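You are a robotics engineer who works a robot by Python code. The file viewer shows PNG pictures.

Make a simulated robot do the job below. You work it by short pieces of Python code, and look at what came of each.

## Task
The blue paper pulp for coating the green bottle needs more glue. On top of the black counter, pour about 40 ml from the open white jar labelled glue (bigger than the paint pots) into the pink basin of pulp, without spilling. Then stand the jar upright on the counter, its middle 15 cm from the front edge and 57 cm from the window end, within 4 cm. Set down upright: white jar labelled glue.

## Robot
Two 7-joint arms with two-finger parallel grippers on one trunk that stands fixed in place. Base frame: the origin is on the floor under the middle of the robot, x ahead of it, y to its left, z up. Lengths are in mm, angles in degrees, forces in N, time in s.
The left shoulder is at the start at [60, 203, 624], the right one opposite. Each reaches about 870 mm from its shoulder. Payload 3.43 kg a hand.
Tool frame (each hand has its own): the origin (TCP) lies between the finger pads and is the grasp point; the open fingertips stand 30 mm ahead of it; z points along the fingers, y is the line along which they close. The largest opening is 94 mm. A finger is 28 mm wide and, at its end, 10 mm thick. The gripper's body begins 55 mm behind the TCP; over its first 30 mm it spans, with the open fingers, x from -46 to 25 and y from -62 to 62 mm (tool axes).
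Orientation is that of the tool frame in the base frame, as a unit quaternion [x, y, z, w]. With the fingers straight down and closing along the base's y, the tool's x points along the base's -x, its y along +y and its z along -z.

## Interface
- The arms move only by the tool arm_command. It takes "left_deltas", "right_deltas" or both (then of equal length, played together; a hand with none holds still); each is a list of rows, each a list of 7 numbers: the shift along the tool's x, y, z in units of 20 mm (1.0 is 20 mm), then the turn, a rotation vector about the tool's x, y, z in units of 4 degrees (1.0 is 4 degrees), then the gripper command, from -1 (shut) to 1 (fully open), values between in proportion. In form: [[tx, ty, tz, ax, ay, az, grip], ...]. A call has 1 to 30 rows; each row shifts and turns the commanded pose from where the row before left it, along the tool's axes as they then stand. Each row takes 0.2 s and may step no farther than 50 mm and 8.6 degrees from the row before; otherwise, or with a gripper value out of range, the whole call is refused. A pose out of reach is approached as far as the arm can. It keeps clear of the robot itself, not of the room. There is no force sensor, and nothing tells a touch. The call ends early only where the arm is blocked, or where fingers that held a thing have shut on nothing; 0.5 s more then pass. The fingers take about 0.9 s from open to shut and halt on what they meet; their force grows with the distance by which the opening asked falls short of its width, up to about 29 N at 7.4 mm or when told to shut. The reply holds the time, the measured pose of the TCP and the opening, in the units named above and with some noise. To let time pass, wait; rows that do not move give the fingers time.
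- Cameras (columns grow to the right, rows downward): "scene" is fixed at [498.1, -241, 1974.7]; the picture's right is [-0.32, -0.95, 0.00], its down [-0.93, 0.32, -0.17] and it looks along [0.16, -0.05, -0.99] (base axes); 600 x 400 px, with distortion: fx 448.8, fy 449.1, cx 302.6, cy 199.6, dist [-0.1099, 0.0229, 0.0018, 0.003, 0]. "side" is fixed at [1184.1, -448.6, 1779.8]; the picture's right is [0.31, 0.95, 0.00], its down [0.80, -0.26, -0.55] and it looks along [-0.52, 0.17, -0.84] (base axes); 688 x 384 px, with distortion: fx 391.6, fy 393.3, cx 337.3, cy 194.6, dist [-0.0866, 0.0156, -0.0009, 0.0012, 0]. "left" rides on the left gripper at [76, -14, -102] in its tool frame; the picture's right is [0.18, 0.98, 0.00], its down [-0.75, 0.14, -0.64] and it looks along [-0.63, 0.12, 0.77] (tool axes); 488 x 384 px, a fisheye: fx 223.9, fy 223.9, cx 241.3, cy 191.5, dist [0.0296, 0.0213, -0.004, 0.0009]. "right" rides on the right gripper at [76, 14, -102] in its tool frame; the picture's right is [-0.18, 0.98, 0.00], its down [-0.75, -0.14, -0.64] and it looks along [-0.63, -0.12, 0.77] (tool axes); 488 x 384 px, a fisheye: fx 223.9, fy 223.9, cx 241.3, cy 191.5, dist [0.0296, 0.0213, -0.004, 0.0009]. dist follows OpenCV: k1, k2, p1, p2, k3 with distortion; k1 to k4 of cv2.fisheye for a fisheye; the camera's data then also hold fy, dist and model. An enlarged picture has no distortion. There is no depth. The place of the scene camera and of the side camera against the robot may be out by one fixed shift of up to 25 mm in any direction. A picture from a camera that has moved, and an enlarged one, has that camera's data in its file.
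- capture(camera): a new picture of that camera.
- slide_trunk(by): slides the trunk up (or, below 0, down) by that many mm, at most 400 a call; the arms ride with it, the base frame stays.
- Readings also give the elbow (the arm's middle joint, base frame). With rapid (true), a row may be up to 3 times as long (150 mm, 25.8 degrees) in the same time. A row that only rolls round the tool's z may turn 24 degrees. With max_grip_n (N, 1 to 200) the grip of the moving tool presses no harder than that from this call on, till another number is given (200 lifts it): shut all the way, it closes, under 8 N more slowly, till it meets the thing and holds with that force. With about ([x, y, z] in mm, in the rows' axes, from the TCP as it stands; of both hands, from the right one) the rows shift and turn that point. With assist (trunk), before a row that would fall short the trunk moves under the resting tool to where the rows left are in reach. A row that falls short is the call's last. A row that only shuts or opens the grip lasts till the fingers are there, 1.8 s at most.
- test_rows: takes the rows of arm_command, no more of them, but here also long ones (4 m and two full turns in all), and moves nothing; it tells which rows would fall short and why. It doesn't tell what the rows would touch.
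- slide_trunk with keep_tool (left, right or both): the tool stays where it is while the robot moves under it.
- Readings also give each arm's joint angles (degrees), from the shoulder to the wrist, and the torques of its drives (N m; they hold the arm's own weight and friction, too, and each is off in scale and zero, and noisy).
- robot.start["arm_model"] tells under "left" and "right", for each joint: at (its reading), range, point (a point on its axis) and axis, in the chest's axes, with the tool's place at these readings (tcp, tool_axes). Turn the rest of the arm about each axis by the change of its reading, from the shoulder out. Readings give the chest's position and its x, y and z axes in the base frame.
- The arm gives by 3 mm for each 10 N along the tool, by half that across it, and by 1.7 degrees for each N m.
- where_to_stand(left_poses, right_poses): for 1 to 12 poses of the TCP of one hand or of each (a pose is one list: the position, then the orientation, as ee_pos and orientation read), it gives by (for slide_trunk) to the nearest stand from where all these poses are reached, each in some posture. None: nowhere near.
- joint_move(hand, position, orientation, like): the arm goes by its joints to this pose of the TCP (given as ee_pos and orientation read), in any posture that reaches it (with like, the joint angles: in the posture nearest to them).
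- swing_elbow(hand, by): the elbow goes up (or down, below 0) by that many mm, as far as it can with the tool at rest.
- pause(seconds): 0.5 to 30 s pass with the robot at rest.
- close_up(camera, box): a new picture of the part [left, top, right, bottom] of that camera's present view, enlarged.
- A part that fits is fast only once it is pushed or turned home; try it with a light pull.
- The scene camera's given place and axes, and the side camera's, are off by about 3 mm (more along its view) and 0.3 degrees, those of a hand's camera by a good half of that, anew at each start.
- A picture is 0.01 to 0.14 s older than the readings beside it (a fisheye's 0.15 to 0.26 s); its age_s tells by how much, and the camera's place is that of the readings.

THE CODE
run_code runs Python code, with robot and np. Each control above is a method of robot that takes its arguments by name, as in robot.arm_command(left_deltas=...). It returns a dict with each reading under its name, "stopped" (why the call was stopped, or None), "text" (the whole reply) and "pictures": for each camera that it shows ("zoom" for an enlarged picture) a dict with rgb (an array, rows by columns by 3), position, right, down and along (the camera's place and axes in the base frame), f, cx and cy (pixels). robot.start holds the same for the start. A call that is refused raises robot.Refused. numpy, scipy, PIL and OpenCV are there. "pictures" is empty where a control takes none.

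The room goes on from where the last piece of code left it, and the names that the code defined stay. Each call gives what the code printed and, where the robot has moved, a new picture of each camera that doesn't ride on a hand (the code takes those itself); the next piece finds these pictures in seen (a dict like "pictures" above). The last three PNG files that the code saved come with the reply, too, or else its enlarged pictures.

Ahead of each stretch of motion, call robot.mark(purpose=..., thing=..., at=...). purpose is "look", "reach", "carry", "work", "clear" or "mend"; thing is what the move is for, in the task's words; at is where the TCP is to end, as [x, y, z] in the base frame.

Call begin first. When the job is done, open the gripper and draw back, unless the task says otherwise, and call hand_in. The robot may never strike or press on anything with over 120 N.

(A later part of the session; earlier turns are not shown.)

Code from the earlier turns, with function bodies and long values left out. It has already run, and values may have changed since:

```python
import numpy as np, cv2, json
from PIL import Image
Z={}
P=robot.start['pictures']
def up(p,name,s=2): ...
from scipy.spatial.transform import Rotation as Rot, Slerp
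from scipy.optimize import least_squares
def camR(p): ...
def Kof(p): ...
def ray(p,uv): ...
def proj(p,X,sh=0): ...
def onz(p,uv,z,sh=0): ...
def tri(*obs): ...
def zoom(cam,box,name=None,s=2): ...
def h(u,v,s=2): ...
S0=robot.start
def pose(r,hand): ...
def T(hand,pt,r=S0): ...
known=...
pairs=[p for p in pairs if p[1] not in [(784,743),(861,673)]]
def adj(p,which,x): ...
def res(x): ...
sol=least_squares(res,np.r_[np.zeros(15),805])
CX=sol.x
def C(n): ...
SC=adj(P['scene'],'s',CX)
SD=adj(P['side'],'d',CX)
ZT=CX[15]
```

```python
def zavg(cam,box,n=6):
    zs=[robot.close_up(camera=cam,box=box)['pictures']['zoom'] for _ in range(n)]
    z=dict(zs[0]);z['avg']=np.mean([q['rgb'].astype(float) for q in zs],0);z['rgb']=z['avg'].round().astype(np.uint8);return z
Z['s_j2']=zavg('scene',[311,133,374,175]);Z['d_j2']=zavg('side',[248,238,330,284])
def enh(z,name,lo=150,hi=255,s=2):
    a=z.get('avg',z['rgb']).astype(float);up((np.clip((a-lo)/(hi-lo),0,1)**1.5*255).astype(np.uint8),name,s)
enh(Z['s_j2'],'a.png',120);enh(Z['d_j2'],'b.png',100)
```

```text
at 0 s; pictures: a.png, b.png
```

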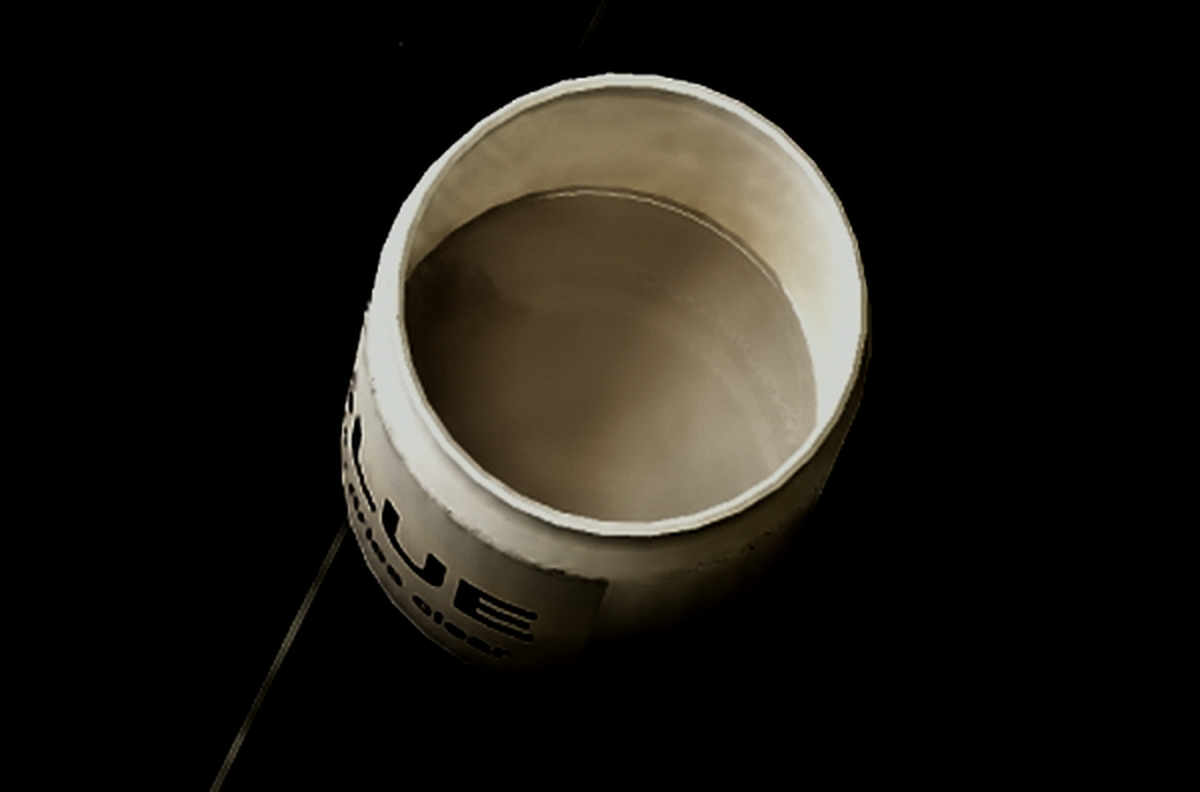

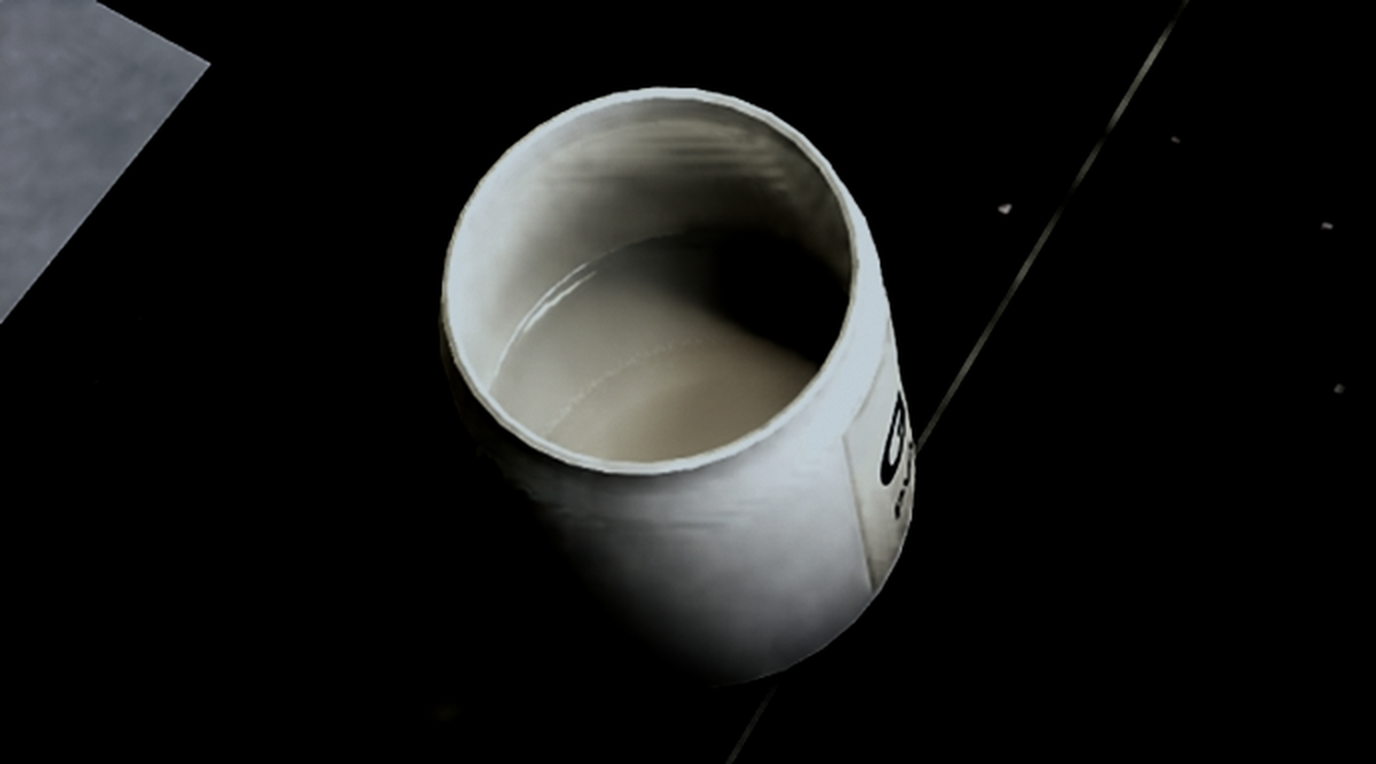

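```python
def H(l): return [h(*a) for a in l]
def fitcirc(obs,x0,fix={}):
    free=[i for i in range(4) if i not in fix]
    def full(y):
        x=np.array(x0,float);x[free]=y
        for k,v in fix.items(): x[k]=v
        return x
    def f(y):
        x=full(y);return np.concatenate([np.linalg.norm(onz(p,uv,x[2])[:,:2]-x[:2],axis=1)-x[3] for p,uv in obs])
    s=least_squares(f,np.array(x0,float)[free]);return full(s.x),round(float(np.std(s.fun)),2)
sj,dj=C('s_j2'),C('d_j2')
ro=fitcirc([(sj,H([(625,72),(500,108),(760,112),(846,223),(630,536),(500,499),(770,494)])),(dj,H([(670,86),(560,114),(475,188),(443,290),(790,124),(640,475),(760,442),(530,443)]))],[770,-430,880,33]);print('rim out',ro)
ri=fitcirc([(sj,H([(625,86),(405,300),(630,521),(500,484),(765,480),(500,122),(750,121)])),(dj,H([(670,98),(851,265),(640,463),(760,428),(818,372),(790,138),(535,433)]))],[770,-430,880,33]);print('rim in',ri)
lv_s=H([(590,186),(500,204),(430,252),(700,212),(770,268),(808,340),(817,400)]);lv_d=H([(492,388),(520,325),(585,263),(660,236)])
lv_d1=H([(690,279),(750,292),(795,324),(620,293)])
print('level',fitcirc([(sj,lv_s),(dj,lv_d),(C('d_jar'),lv_d1)],[770,-430,850,33]))
print('level',fitcirc([(sj,lv_s),(dj,lv_d),(C('d_jar'),lv_d1)],[770,-430,850,33],{0:ro[0][0],1:ro[0][1]}))
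# outline: largest radius at each height that stays inside the silhouette
def sil(z,th=70):
    g=cv2.resize(z['avg'].mean(2),None,fx=4,fy=4,interpolation=cv2.INTER_CUBIC)
    m=(g>th).astype(np.uint8);m=cv2.morphologyEx(m,cv2.MORPH_OPEN,cv2.getStructuringElement(cv2.MORPH_ELLIPSE,(61,61)))
    n,l=cv2.connectedComponents(m);return l==l[m.shape[0]//2,m.shape[1]//2]
ms,md=sil(Z['s_j2'],95),sil(Z['d_j2'],85)
a=np.linspace(0,2*np.pi,180);JC=ro[0][:2]
def circ(c,z,r): return np.c_[c[0]+r*np.cos(a),c[1]+r*np.sin(a),np.full(len(a),z)]
for z in np.arange(798,896,3.):
    o=[]
    for p,m in((sj,ms),(dj,md)):
        for r in np.arange(25,42,.1):
            uv=((proj(p,circ(JC,z,r))+.5)*4-.5).round().astype(int)
            if m[uv[:,1].clip(0,m.shape[0]-1),uv[:,0]].mean()<.97:break
        o.append(round(r,1))
    print(z,o)
bo=fitcirc([(C('s_bas'),H([(560,110),(263,400),(876,430),(590,717),(350,195),(790,200),(350,625),(800,625)])),(C('d_bas'),H([(720,98),(329,410),(996,310),(600,647),(450,177),(900,148),(400,575)]))],[550,-600,870,90]);print('basin',bo)
print('brush top',tri((C('s_bas'),h(505,66)),(C('d_bas'),h(646,646))),'tip',tri((C('s_bas'),h(511,490)),(C('d_bas'),h(736,398))))
print('pulp',tri((C('s_bas'),h(511,515)),(C('d_bas'),h(735,378))),tri((C('s_bas'),h(605,560)),(C('d_bas'),h(650,330))))
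```

```text
rim out (array([ 773.14, -425.55,  884.42,   31.93]), 0.18)
rim in (array([ 773.1 , -425.81,  884.54,   30.09]), 0.16)
level (array([ 773.41, -425.76,  834.22,   31.2 ]), 0.13)
level (array([ 773.14, -425.55,  832.85,   31.62]), 0.24)
798.0 [np.float64(25.0), np.float64(26.8)]
801.0 [np.float64(25.0), np.float64(27.4)]
804.0 [np.float64(25.0), np.float64(28.0)]
807.0 [np.float64(25.0), np.float64(27.6)]
810.0 [np.float64(25.3), np.float64(26.6)]
813.0 [np.float64(26.1), np.float64(25.5)]
816.0 [np.float64(26.8), np.float64(25.0)]
819.0 [np.float64(27.6), np.float64(25.0)]
822.0 [np.float64(28.4), np.float64(25.0)]
825.0 [np.float64(29.2), np.float64(25.0)]
828.0 [np.float64(29.9), np.float64(25.0)]
831.0 [np.float64(30.7), np.float64(25.0)]
834.0 [np.float64(31.5), np.float64(25.0)]
837.0 [np.float64(32.3), np.float64(25.0)]
840.0 [np.float64(33.0), np.float64(25.0)]
843.0 [np.float64(33.8), np.float64(25.0)]
846.0 [np.float64(34.2), np.float64(25.0)]
849.0 [np.float64(34.2), np.float64(25.0)]
852.0 [np.float64(34.2), np.float64(25.0)]
855.0 [np.float64(34.2), np.float64(25.0)]
858.0 [np.float64(34.1), np.float64(25.0)]
861.0 [np.float64(34.1), np.float64(25.0)]
864.0 [np.float64(34.1), np.float64(25.0)]
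867.0 [np.float64(34.1), np.float64(25.0)]
870.0 [np.float64(34.0), np.float64(25.0)]
873.0 [np.float64(33.9), np.float64(25.0)]
876.0 [np.float64(33.6), np.float64(25.0)]
879.0 [np.float64(33.0), np.float64(25.0)]
882.0 [np.float64(32.5), np.float64(25.0)]
885.0 [np.float64(31.9), np.float64(25.0)]
888.0 [np.float64(31.1), np.float64(25.0)]
891.0 [np.float64(30.1), np.float64(25.0)]
894.0 [np.float64(29.1), np.float64(25.0)]
basin (array([ 514.88, -583.53,  866.32,   98.  ]), 1.4)
brush top (array([ 623.94, -598.24,  883.81]), [0.11, 0.11]) tip (array([ 496.11, -572.75,  810.59]), [0.16, 0.16])
pulp (array([ 488.11, -571.09,  809.49]), [1.19, 1.19]) (array([ 464.39, -593.8 ,  813.23]), [0.85, 0.85])
at 0 s; pictures: none, as the robot has not moved
```

```python
def overlay(p,curves,name,s=2,gamma=1,pts=False):
    im=cv2.resize((255*(p.get('avg',p['rgb'])/255.)**gamma).astype(np.uint8),None,fx=s,fy=s,interpolation=cv2.INTER_CUBIC)
    cols=[(255,0,0),(0,200,0),(0,80,255),(255,0,255),(255,160,0),(0,200,200)]
    for i,X in enumerate(curves):
        for u in (proj(p,X)+.5)*s-.5:
            if np.all(np.abs(u)<5000): cv2.circle(im,tuple(int(round(t)) for t in u),1 if len(X)>8 else 3,cols[i%6],-1)
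    Image.fromarray(im).save(name)
cs=[circ(JC,884.4,31.9)[::2],circ(JC,800,31)[::2],circ(JC,834.2,31.2)[::2],circ(JC,870,34)[::2]]
overlay(sj,cs,'a.png');overlay(dj,cs,'b.png')
Image.fromarray(np.hstack([cv2.resize(ms.astype(np.uint8)*255,(600,396)),cv2.resize(md.astype(np.uint8)*255,(688,396))])).save('c.png')
```

```text
at 0 s; pictures: a.png, b.png, c.png
```

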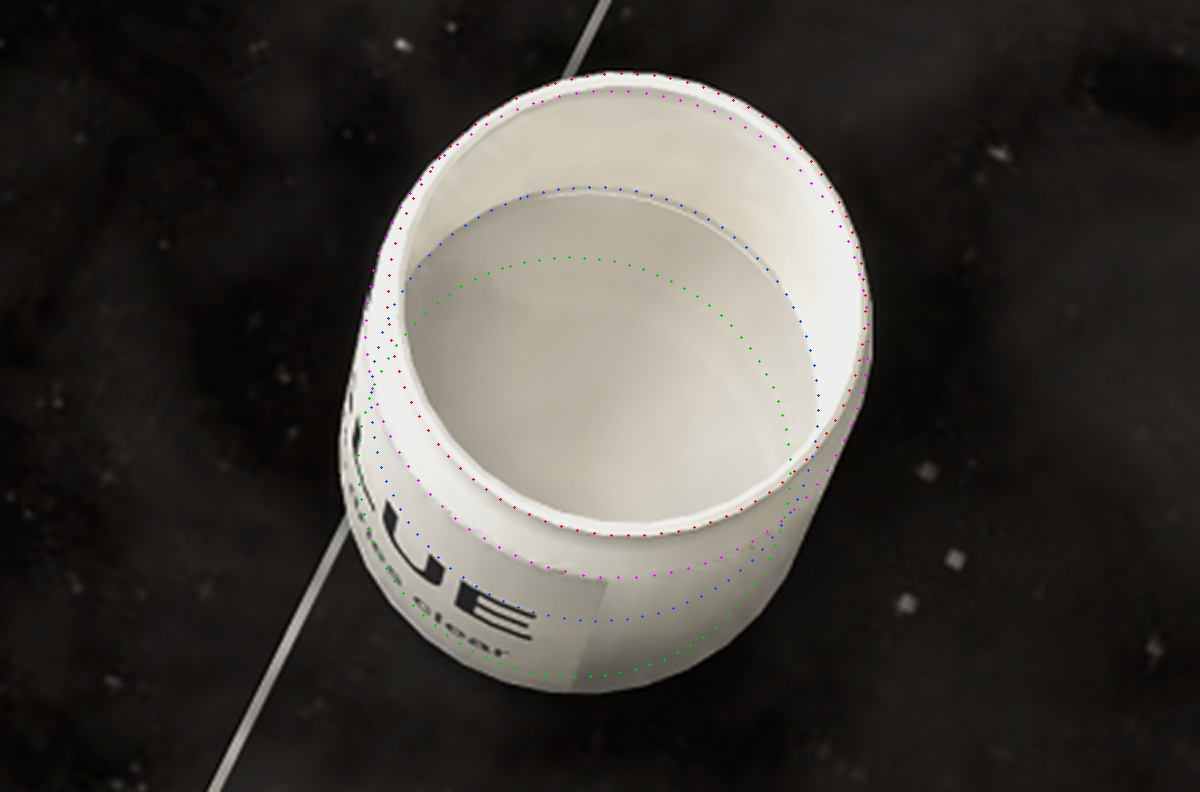

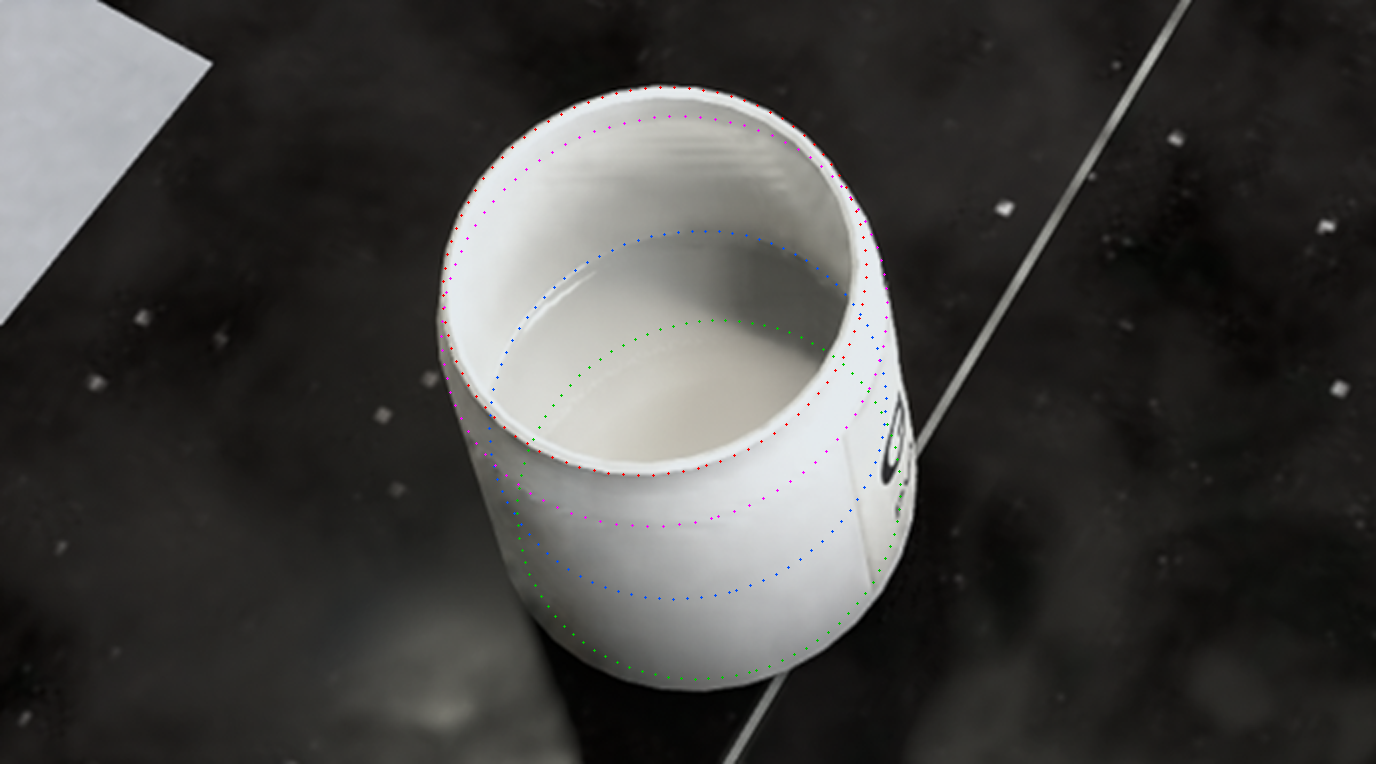

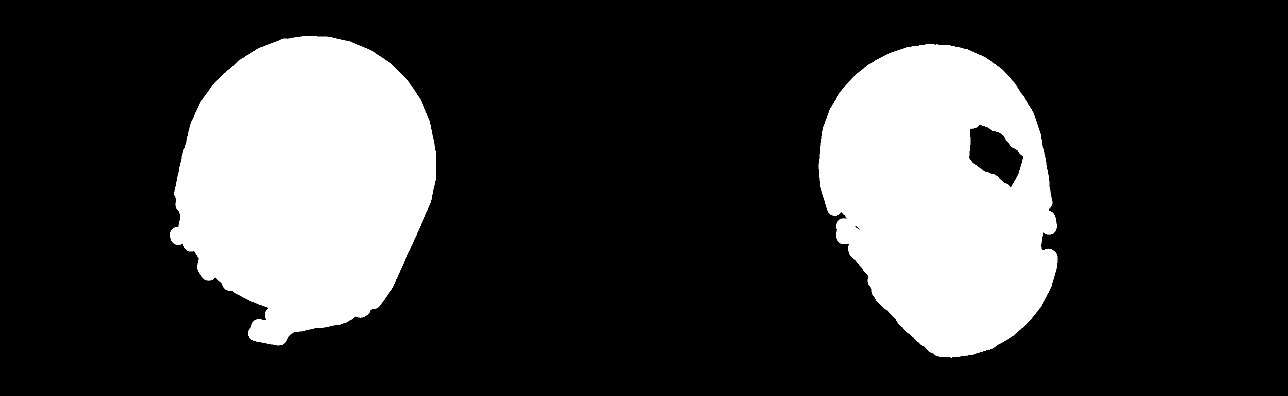

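```python
E=np.vstack([onz(C('d_cor'),H([(958,390),(485,177),(90,0)]),ZT),onz(C('d_bas'),H([(1376,416),(982,242),(660,98),(447,0)]),ZT)])[:,:2]
print(E)
cor=np.array([1062.8,125.8]);e=np.linalg.svd(E-E.mean(0))[2][0];e=e*np.sign(-e[0]);n=np.array([-e[1],e[0]]);print(e,n,(E-cor)@n)
W=onz(C('s_cor'),H([(217,442),(474,0)]),ZT)[:,:2];print('end',(W-cor)@e,(W-cor)@n)
GOAL=cor+570*e+150*n;print('goal',GOAL,'jar now',(JC-cor)@e,(JC-cor)@n)
print('steel bowl',fitcirc([(SC,[(232,112),(298,113),(265,81),(265,144)]),(SD,[(333,297),(405,298),(367,263),(371,334)])],[900,-260,860,80]))
print('red brush',onz(SC,[(212,154),(288,184)],ZT+3));print('lid',onz(SC,[(386,111)],ZT+12));print('bottle base',onz(SC,[(490,226),(495,213),(495,239)],ZT+40))
print('basin rim top inner',fitcirc([(C('s_bas'),H([(560,133),(291,400),(852,420),(590,690),(370,215),(775,220)])),(C('d_bas'),H([(720,116),(352,400),(966,300),(600,613),(460,196),(880,163)]))],[550,-600,870,90]))
print('inner floor?',fitcirc([(sj,H([(660,285),(730,330),(780,390),(800,440)])),(dj,H([(547,430),(590,385),(640,355),(700,340)]))],[770,-430,805,30],{0:JC[0],1:JC[1]}))
def vol(th,Rin=31.5,z0=3,Ht=85,rl=30,neck=True):
    g=np.arange(-33,33,.25)+.125;zz=np.arange(z0,Ht,.25)+.125
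    X,Zz=np.meshgrid(g,zz);r=np.interp(Zz,[0,73,82,85],[Rin,Rin,rl,rl]) if neck else np.full_like(Zz,Rin)
    w=2*np.sqrt(np.clip(r*r-X*X,0,None));t=np.radians(th);l=rl if neck else Rin
    return (w*((Zz-Ht)*np.cos(t)-(X-l)*np.sin(t)<0)).sum()*.0625/1000
print('V0',[np.pi*r*r*(l-3)/1000 for r,l in((31.2,34.5),(32,32))])
for th in range(54,82,2): print(th,round(vol(th),1),round(vol(th,32),1),round(vol(th,31.2,neck=False),1))
```

```text
[[1062.79  125.84]
 [ 978.99   42.  ]
 [ 905.29  -32.05]
 [ 556.03 -383.11]
 [ 451.5  -489.36]
 [ 360.31 -581.16]
 [ 296.06 -644.48]]
[-0.71 -0.71] [ 0.71 -0.71] [-0.03 -0.36 -0.42 -0.61  0.15  0.2  -0.72]
end [ 0.16 -0.37] [ -0.01 151.63]
goal [ 767.33 -384.2 ] jar now 595.2301715817318 183.27055234304265
steel bowl (array([ 933.53, -266.9 ,  876.09,   85.66]), 0.72)
red brush [[ 894.21  -98.01  802.57]
 [ 749.54 -267.23  802.57]]
lid [[ 855.75 -583.66  811.57]]
bottle base [[ 473.2  -722.84  839.57]
 [ 500.13 -748.39  839.57]
 [ 437.96 -722.63  839.57]]
basin rim top inner (array([ 514.99, -583.92,  868.74,   89.25]), 0.98)
inner floor? (array([ 773.14, -425.55,  783.6 ,   35.12]), 0.23)
V0 [96.33178651037913, 93.2927354410025]
54 126.6 130.5 119.5
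56 117.2 120.9 110.1
58 107.9 111.4 100.8
60 98.6 101.9 91.6
62 89.5 92.7 82.7
64 80.7 83.8 74.0
66 72.3 75.2 65.7
68 64.1 66.9 57.7
70 56.3 58.9 50.1
72 48.8 51.3 42.9
74 41.7 44.0 36.0
76 35.0 37.2 29.6
78 28.7 30.7 23.6
80 22.8 24.6 18.0
at 0 s; pictures: none, as the robot has not moved
```

```python
AM=S0['arm_model']['right'];Q0=np.array(AM['at']);RNG=np.array(AM['range']);CH=np.array(S0['chest position']);CA=np.array(S0['chest axes']).T
def fk(q,ch=None):
    ch=CH if ch is None else ch
    R=np.eye(3);t=np.zeros(3);pts=[]
    for i in range(7):
        ax=np.array(AM['axis'][i]);p=np.array(AM['point'][i]);pts.append(R@p+t)
        Ri=Rot.from_rotvec(ax/np.linalg.norm(ax)*np.radians(q[i]-Q0[i])).as_matrix()
        t=R@(p-Ri@p)+t;R=R@Ri
    return CA@(R@AM['tcp']+t)+ch,Rot.from_matrix(CA@R@np.array(AM['tool_axes']).T),np.array(pts)@CA.T+ch
def ik(p,R,q0):
    def f(q):
        a,b,_=fk(q);return np.r_[a-p,np.degrees((b*R.inv()).as_rotvec())*3,(q-q0)*.02]
    s=least_squares(f,np.clip(q0,RNG[:,0]+1.1,RNG[:,1]-1.1),bounds=(RNG[:,0]+1,RNG[:,1]-1));return s.x,np.linalg.norm(s.fun[:6])
def Rz(d): return Rot.from_euler('z',d,degrees=True)
def Rg(yaw,pitch,tilt=0):  # camera under the hand; tilt>0 tips the jar to the hand's left
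    return Rz(yaw)*Rot.from_euler('x',-tilt,degrees=True)*Rot.from_euler('y',90+pitch,degrees=True)
p0,R0=pose(S0,'right')
for pitch in(30,35):
  for yaw in(-25,):
    q=Q0.copy();pg=np.r_[JC,ZT+50];sl=Slerp([0,1],Rot.concatenate([R0,Rg(yaw,pitch)]))
    for s in np.linspace(0,1,8): q,er=ik(p0+(pg-p0)*s+[0,0,80*np.sin(np.pi*s)],sl(s),q)
    print(pitch,yaw,'grasp',q,round(er,1),fk(q)[2][[3,5]].ravel())
    for y2,y3 in((-35,-35),(-35,-15)):
        qq=q.copy()
        for tl in(0,25,50,72):
            qq,er=ik(np.array([485,-615,940]),Rg(y2+(y3-y2)*tl/72,pitch,tl),qq);print('  ',y3,tl,qq,round(er,1),fk(qq)[2][[3,5]].ravel())
```

```text
30 -25 grasp [ 10.96  46.55  34.54  25.57 -70.3   55.29  24.37] 0.0 [ 328.31 -305.39  813.9   612.2  -350.56  952.06]
   -35 0 [ 37.47   0.47   9.78  66.55 -20.33  42.74   2.39] 0.0 [  94.03 -337.95  939.03  339.58 -513.2  1042.53]
   -35 25 [ 33.93   0.32  12.92  71.   -49.15  43.6    5.25] 0.0 [  95.18 -333.76  940.67  364.39 -477.73 1032.93]
   -35 50 [ 31.87   0.17  14.85  78.   -76.05  45.31   7.6 ] 0.0 [  95.27 -331.03  941.77  384.59 -448.88 1005.94]
   -35 72 [ 31.37   0.11  15.3   85.05 -97.97  47.48   8.68] 0.0 [  95.11 -330.3   942.08  395.48 -433.33  971.73]
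   -15 0 [ 37.47   0.47   9.78  66.55 -20.33  42.74   2.39] 0.0 [  94.03 -337.95  939.03  339.58 -513.2  1042.53]
   -15 25 [ 36.2   -0.79  11.37  71.16 -35.59  39.13  -9.13] 0.0 [  88.79 -332.45  941.86  348.68 -493.32 1032.93]
   -15 50 [ 37.01  -3.64  12.14  80.15 -53.3   28.86 -15.89] 0.0 [  75.18 -323.14  946.44  347.65 -477.84 1005.94]
   -15 72 [ 40.34  -6.11  12.63  88.83 -82.62  16.66  -6.5 ] 0.0 [  63.82 -314.76  949.79  338.74 -474.92  971.77]
35 -25 grasp [  6.81  51.39  34.53  12.69 -67.38  61.38  16.05] 7.9 [ 346.85 -280.86  797.78  612.56 -352.81  958.84]
   -35 0 [ 28.92  30.8   42.63   3.   -56.45  89.23  -7.64] 33.7 [ 245.48 -369.16  861.76  370.69 -544.91 1096.61]
   -35 25 [ 20.55  32.73  30.83   3.   -66.63  87.88 -20.68] 42.6 [ 264.51 -349.43  859.09  408.68 -505.42 1096.99]
   -35 50 [ 14.64  35.97  19.83   3.   -74.91  85.22 -32.8 ] 58.1 [ 284.51 -334.39  849.52  449.04 -473.47 1084.69]
   -35 72 [ 11.57  39.44  10.49   3.   -80.37  81.89 -42.37] 76.4 [ 301.53 -326.11  836.22  484.11 -453.3  1064.71]
   -15 0 [ 28.92  30.8   42.63   3.   -56.45  89.23  -7.64] 33.7 [ 245.48 -369.16  861.76  370.69 -544.91 1096.61]
   -15 25 [ 23.98  31.68  35.46   3.   -61.85  87.58 -27.81] 43.5 [ 255.9  -357.91  860.99  391.38 -522.19 1098.42]
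   -15 50 [ 21.02  32.62  29.81   3.   -64.41  83.63 -48.06] 65.2 [ 263.58 -351.5   858.6   406.66 -508.23 1096.68]
   -15 72 [ 20.75  32.93  26.93   3.   -62.71  78.46 -67.21] 91.3 [ 265.35 -352.22  856.6   410.08 -507.73 1094.48]
at 0 s; pictures: none, as the robot has not moved
```

```python
def rows_from(p,R,poses,grip):
    out=[]
    for i,(p1,R1) in enumerate(poses):
        g=grip[i] if np.ndim(grip) else grip
        out.append([*map(float,R.inv().apply(p1-p)/20),*map(float,np.degrees((R.inv()*R1).as_rotvec())/4),float(g)]);p,R=p1,R1
    o=np.array(out);print('rows',len(o),'max mm',round(np.linalg.norm(o[:,:3],axis=1).max()*20,1),'max deg',round(np.linalg.norm(o[:,3:6],axis=1).max()*4,1))
    return out
def ease(N,r=.3):
    t=(np.arange(N)+.5)/N;v=np.sin(np.pi/2*np.clip(np.minimum(t,1-t)/r,0,1));return np.cumsum(v)/v.sum()
from math import comb
def bez(Pts,s):
    k=len(Pts)-1;return sum(comb(k,i)*(1-s)**(k-i)*s**i*np.array(Pts[i],float) for i in range(k+1))
def slerp(Ra,Rb,s): return Ra*Rot.from_rotvec((Ra.inv()*Rb).as_rotvec()*s)
def show(r):
    print({k:r[k] for k in ('t','stopped','right_ee_pos','right_orientation','right_finger_gap','right_joint angles','right_joint torques','right_elbow','chest position') if k in r})
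PIT=32;RG=Rg(-25,PIT);zt=RG.apply([0,0,1]);PG=np.r_[JC,ZT+51]-5*zt;PRE=PG-85*zt
print(PG,PRE)
print(robot.where_to_stand(right_poses=[[*PG,*RG.as_quat()],[*(PG+[0,0,70]),*RG.as_quat()],[495,-600,940,*Rg(-35,PIT,70).as_quat()]])['text'])
def reach_path(p0,R0):
    return [(bez([p0,[330,-410,975],PRE-130*zt,PRE],s),slerp(R0,RG,s)) for s in ease(18)]
path=reach_path(p0+[0,0,60],R0);q=Q0.copy()
for p,R in path:
    q,er=ik(p-[0,0,60],R,q);print(p,q,round(er,1))
print(robot.test_rows(right_deltas=rows_from(p0+[0,0,60],R0,path,1))['text'])
zoom('side',[410,40,500,90],'d_cam');
```

```text
[ 769.29 -423.75  853.22] [ 703.96 -393.29  898.26]
by: None
[ 156.84 -472.41  917.8 ] [ 67.23 -27.45   7.96  88.53  -6.15 100.76 -61.53] 0.0
[ 173.33 -466.64  922.8 ] [ 67.29 -27.42  10.11  87.84  -4.49 100.43 -58.55] 0.0
[ 200.16 -457.61  929.94] [ 67.49 -27.19  13.7   86.77  -2.08  99.46 -53.72] 0.0
[ 235.9  -446.27  937.8 ] [ 67.94 -26.56  18.68  85.4    0.51  97.45 -47.41] 0.0
[ 277.91 -433.87  944.96] [ 68.8  -25.34  24.9   83.78   2.56  94.23 -40.17] 0.0
[ 322.49 -421.76  950.43] [ 70.27 -23.51  32.13  82.01   3.4   90.   -32.68] 0.0
[ 367.61 -410.63  953.94] [ 72.64 -21.05  40.5   80.11   2.65  85.1  -25.16] 0.0
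[ 412.7  -400.7   955.48] [ 76.57 -17.99  50.69  78.06   0.02  79.82 -17.47] 0.0
[ 457.17 -392.22  955.09] [ 84.58 -14.89  64.48  75.88  -3.91  74.46 -10.05] 0.0
[ 500.46 -385.42  952.77] [101.28 -16.55  80.27  73.63  -1.46  68.79  -7.74] 0.0
[ 541.98 -380.52  948.52] [114.23 -20.73  89.79  71.37   3.86  63.19  -7.4 ] 0.0
[ 581.16 -377.76  942.38] [123.1  -24.9   95.67  69.22   8.5   57.68  -6.68] 0.0
[ 617.42 -377.38  934.34] [128.   -33.87  90.26  68.13  24.2   53.09 -12.28] 1.5
[ 649.13 -379.48  924.79] [128.   -36.81  90.    72.09  28.19  42.86 -12.27] 12.1
[ 673.95 -383.52  914.92] [128.   -39.2   90.    75.75  32.28  34.03 -13.1 ] 22.3
[ 691.07 -388.19  906.29] [128.   -40.99  90.    78.6   36.38  27.57 -14.73] 30.9
[ 700.83 -391.89  900.37] [128.   -42.07  90.    80.38  39.58  23.78 -16.39] 36.6
[ 703.96 -393.29  898.26] [128.   -42.43  90.    80.98  40.81  22.54 -17.11] 38.6
rows 18 max mm 46.6 max deg 4.5
every row is in reach
at 0 s; pictures: scene, side, d_cam.png
```

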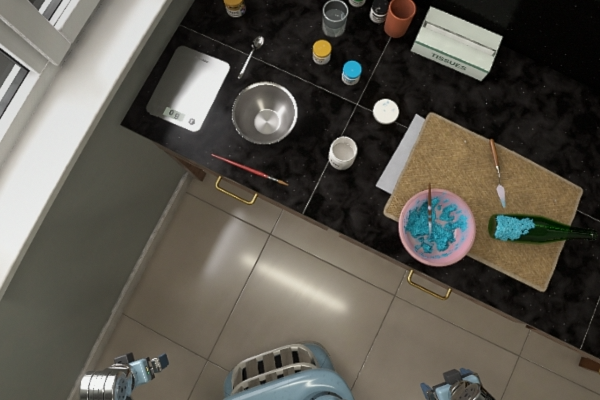

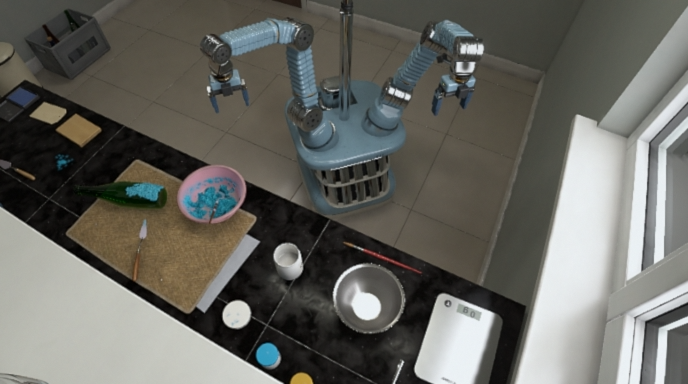

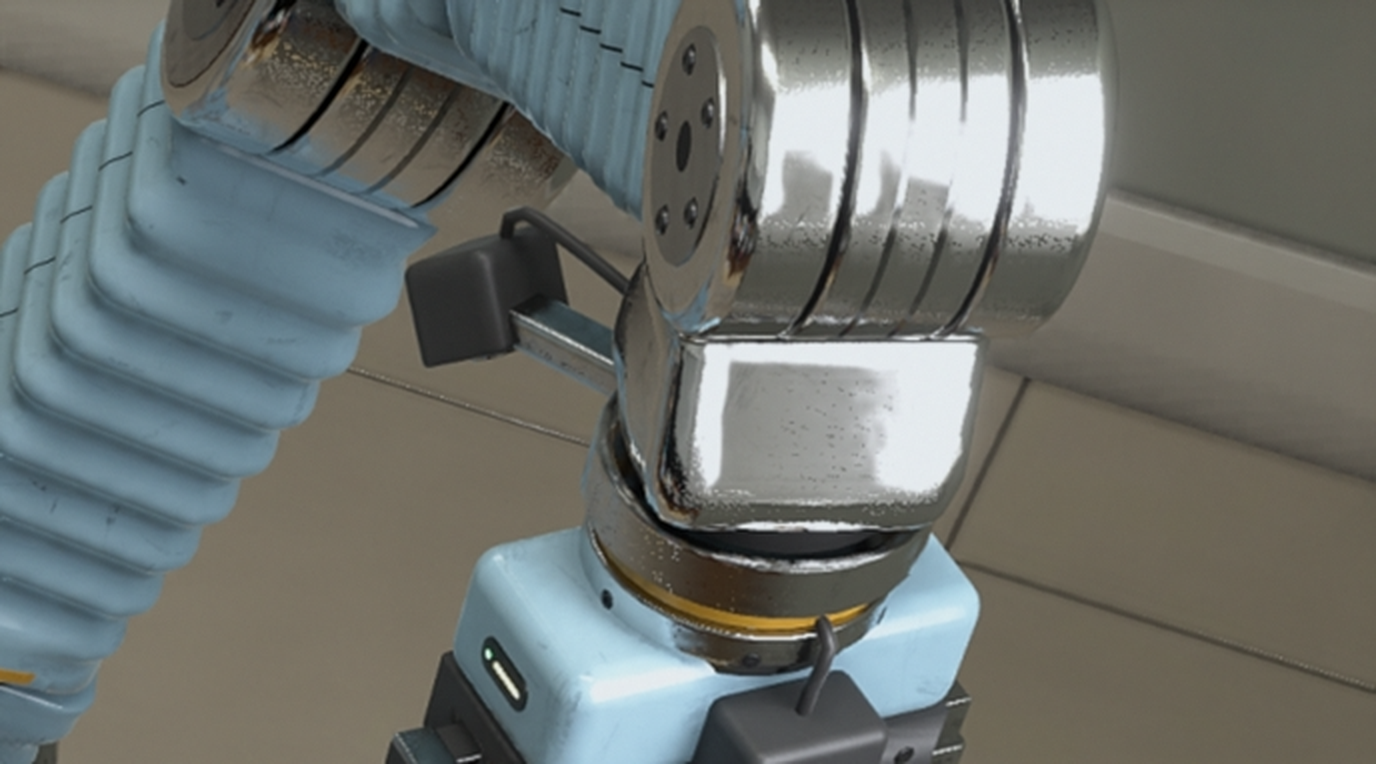

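```python
for nm,ps in [('grasp',[*PG,*RG.as_quat()]),('lift70',[*(PG+[0,0,70]),*RG.as_quat()]),('lift20',[*(PG+[0,0,20]),*RG.as_quat()]),('pre',[*PRE,*RG.as_quat()]),('pour',[495,-600,940,*Rg(-35,PIT,70).as_quat()]),('above',[520,-570,950,*Rg(-35,PIT,0).as_quat()])]:
    print(nm,robot.where_to_stand(right_poses=[list(map(float,ps))])['text'])
r=robot.test_rows(right_deltas=rows_from(p0+[0,0,60],R0,path+[(PG-40*zt,RG),(PG,RG),(PG+[0,0,20],RG),(PG+[-50,-10,70],RG),(np.array([620,-490,955]),Rg(-30,PIT,5)),(np.array([520,-570,955]),Rg(-35,PIT,25)),(np.array([495,-600,940]),Rg(-35,PIT,72))],1))
print(r.keys());print(r['text'])
```

```text
grasp by: None
lift70 by: None
lift20 by: None
pre by: 0.0
pour by: 0.0
above by: 0.0
rows 25 max mm 128.1 max deg 47.0
dict_keys(['stopped', 'text', 'every row is in reach', 'pictures'])
every row is in reach
at 0 s; pictures: scene, side
```

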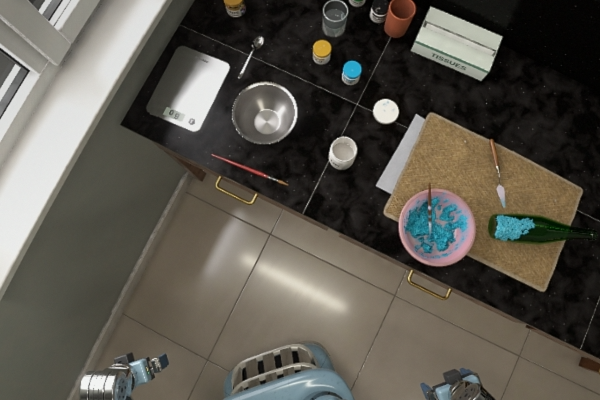

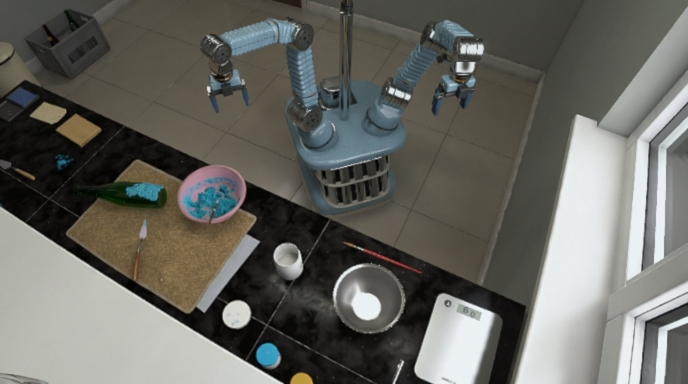

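```python
def wts(p,R): return robot.where_to_stand(right_poses=[list(map(float,[*p,*R.as_quat()]))])['text']
for dz in(-20,-40,-60,-80): print(dz,wts(PG+[0,0,dz],RG))
for pt in(20,24,28,30): print(pt,wts(PG,Rg(-25,pt)),wts(PG,Rg(-18,pt)))
for ex in(15,25,35,45):
    print(ex,robot.test_rows(right_deltas=rows_from(p0+[0,0,60],R0,path+[(PG-40*zt,RG),(PG,RG),(PG+ex*np.array([.88,-.23,.42]),RG)],1))['text'])
print(robot.test_rows(right_deltas=rows_from(p0,R0,reach_path(p0,R0)+[(PG-40*zt,RG),(PG,RG),(PG+[0,0,60],RG)],1))['text'])
```

```text
-20 by: None
-40 by: None
-60 by: None
-80 by: 0.0
20 by: 0.0 by: 0.0
24 by: None by: None
28 by: None by: None
30 by: None by: None
rows 21 max mm 46.6 max deg 4.5
15 every row is in reach
rows 21 max mm 46.6 max deg 4.5
25 every row is in reach
rows 21 max mm 46.6 max deg 4.5
35 right hand would fall short: row 21 (row 21: the arm is stretched; short by 6.0 mm and 0.0 degrees; the last pose is in reach with the trunk moved by 50.0 mm; with assist the robot looks for a place from which the rows are in reach)
rows 21 max mm 46.6 max deg 4.5
45 right hand would fall short: row 21 (row 21: the arm is stretched; short by 16.0 mm and 0.0 degrees; the last pose is in reach with the trunk moved by 50.0 mm; with assist the robot looks for a place from which the rows are in reach)
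rows 21 max mm 60.0 max deg 4.5
right hand would fall short: row 21 (row 21: the arm is stretched; short by 58.0 mm and 0.0 degrees; no clear posture reaches the last pose from here; it does with the tool turned by [-13.0, -27.0, 0.0] degrees about the base axes; with assist the robot looks for a place from which the rows are in reach)
at 0 s; pictures: scene, side
```

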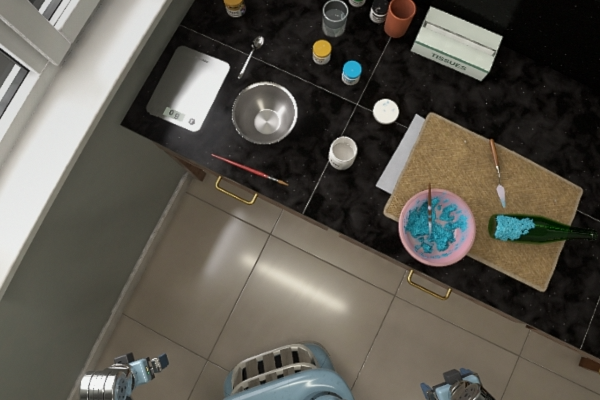

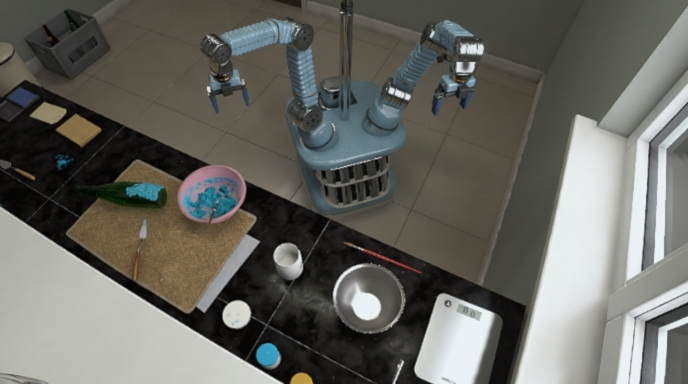

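```python
PIT=30;RG=Rg(-25,PIT);zt=RG.apply([0,0,1]);PG=np.r_[JC,ZT+51]-5*zt;PRE=PG-85*zt
robot.mark(purpose='reach',thing='white jar labelled glue',at=list(map(float,PG)))
r=robot.slide_trunk(by=65);show(r)
p1,R1=pose(r,'right')
rows=rows_from(p1,R1,reach_path(p1,R1),1);t=robot.test_rows(right_deltas=rows)['text'];print(t)
if t.startswith('every'):
    r=robot.arm_command(right_deltas=rows);show(r);print(PRE,RG.as_quat())
    HC=robot.capture(camera='right')['pictures']['right']
    cs=[circ(JC,884.4,31.9)[::3],circ(JC,ZT+1,33.5)[::3],circ(JC,870,34)[::3]]
    overlay(HC,cs,'a.png')
    zoom('side',[220,170,400,290],'d_pre')
```

```text
{'t': 1.4, 'stopped': None, 'right_ee_pos': [151.8, -474.0, 921.6], 'right_orientation': [0.0, 1.0, -0.001, -0.001], 'right_finger_gap': 94.2, 'right_joint angles': [67.4, -27.6, 7.1, 88.6, -6.6, 101.1, -62.9], 'right_joint torques': [-0.28, -3.77, 0.46, -5.79, 0.02, 0.08, -0.05], 'right_elbow': [13.2, -202.6, 1028.0], 'chest position': [0.3, 0.2, 688.1]}
rows 18 max mm 46.2 max deg 4.6
every row is in reach
{'t': 6.8, 'stopped': None, 'right_ee_pos': [702.6, -394.5, 896.8], 'right_orientation': [0.189, 0.845, -0.108, 0.488], 'right_finger_gap': 94.2, 'right_joint angles': [27.1, 25.9, 42.5, 69.7, -79.8, 49.1, 51.8], 'right_joint torques': [-5.19, -12.07, 5.47, -5.43, -0.38, -0.71, -0.02], 'right_elbow': [226.1, -358.3, 945.5], 'chest position': [0.9, -0.1, 687.1]}
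[ 702.5  -392.61  895.57] [ 0.19  0.85 -0.11  0.49]
at 7 s; pictures: scene, side, a.png, d_pre.png
```

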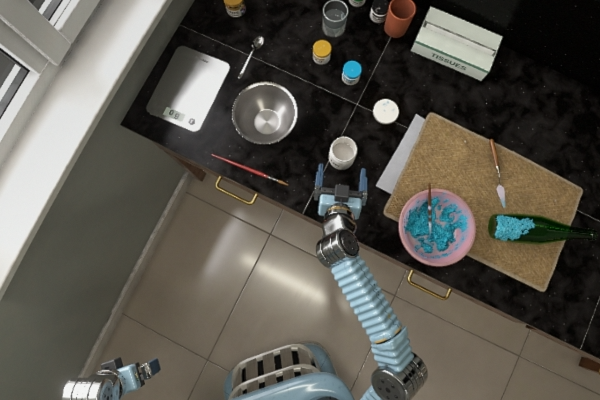

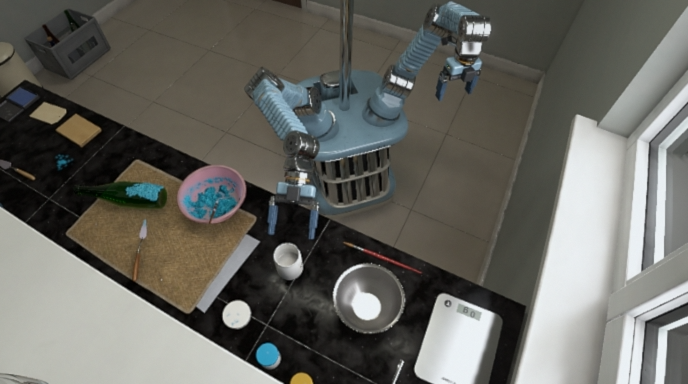

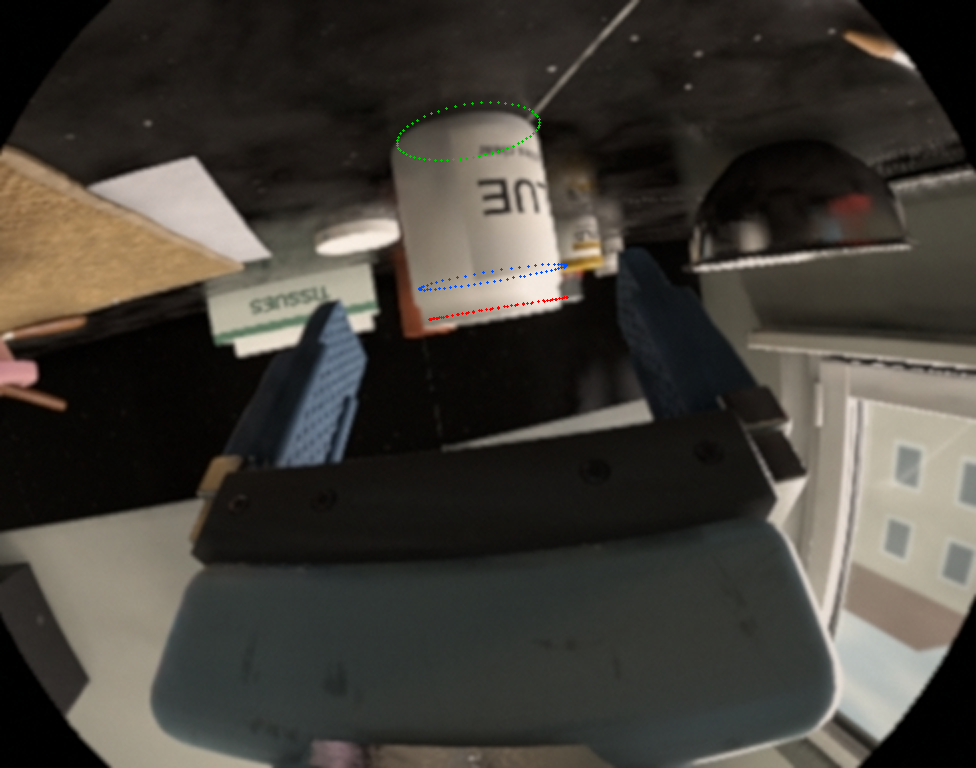

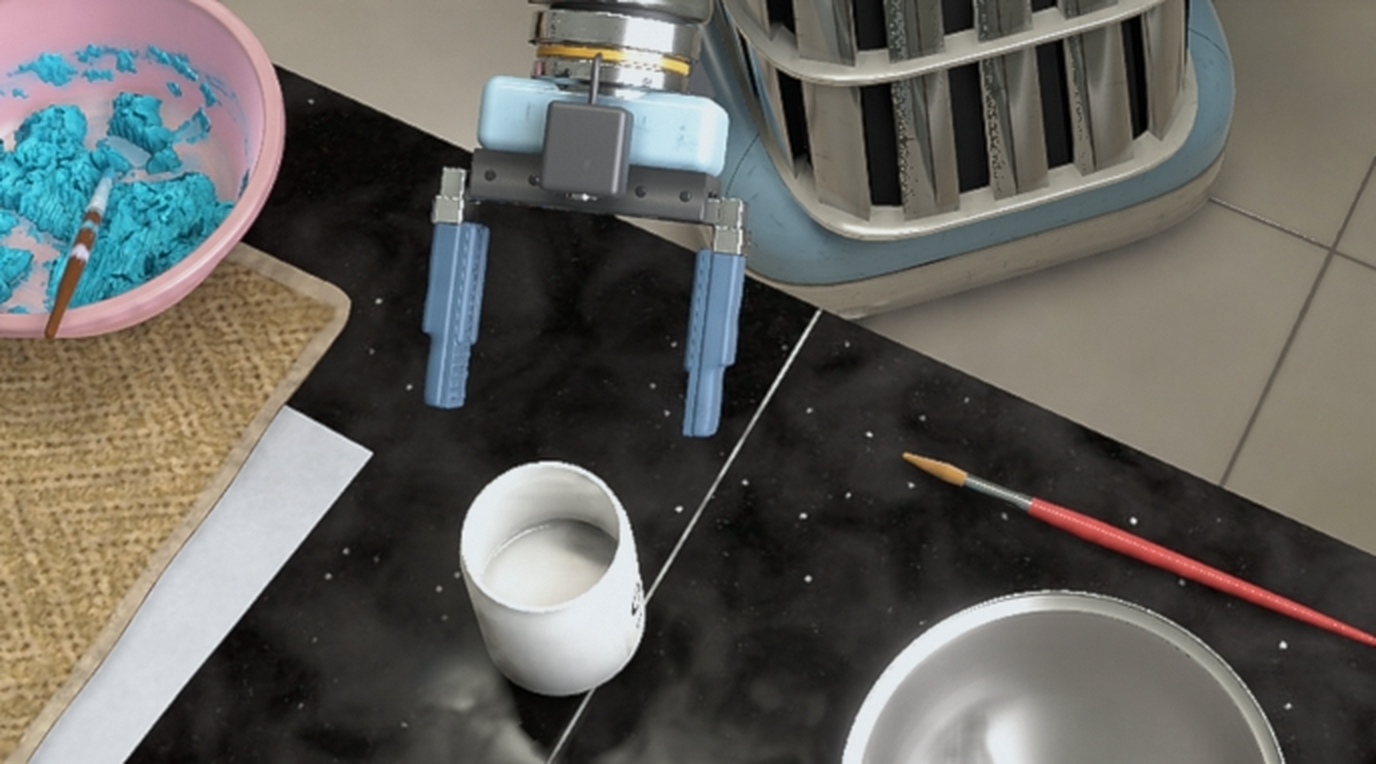

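```python
r_pre=robot.capture(camera='right');show(r_pre)
r_pre=r_pre if 'right_ee_pos' in r_pre else r
Z['s_p']=zavg('scene',[290,130,400,203],3);Z['d_p']=zavg('side',[230,205,355,275],3)
tips=np.array([T('right',[-14,y,30],r_pre) for y in(-57,-47,47,57)])
overlay(C('s_p'),[tips],'a.png');overlay(C('d_p'),[tips],'b.png')
Z['h_p']=zavg('right',[160,40,320,170],3);overlay(Z['h_p'],cs,'c.png')
print((proj(C('s_p'),tips)+.5)*2,(proj(C('d_p'),tips)+.5)*2)
```

```text
{'stopped': None}
[[828.81 411.88]
 [785.2  407.01]
 [376.04 361.26]
 [332.59 356.4 ]] [[415.95 321.38]
 [457.9  326.3 ]
 [855.09 372.93]
 [897.65 377.93]]
at 7 s; pictures: a.png, b.png, c.png
```

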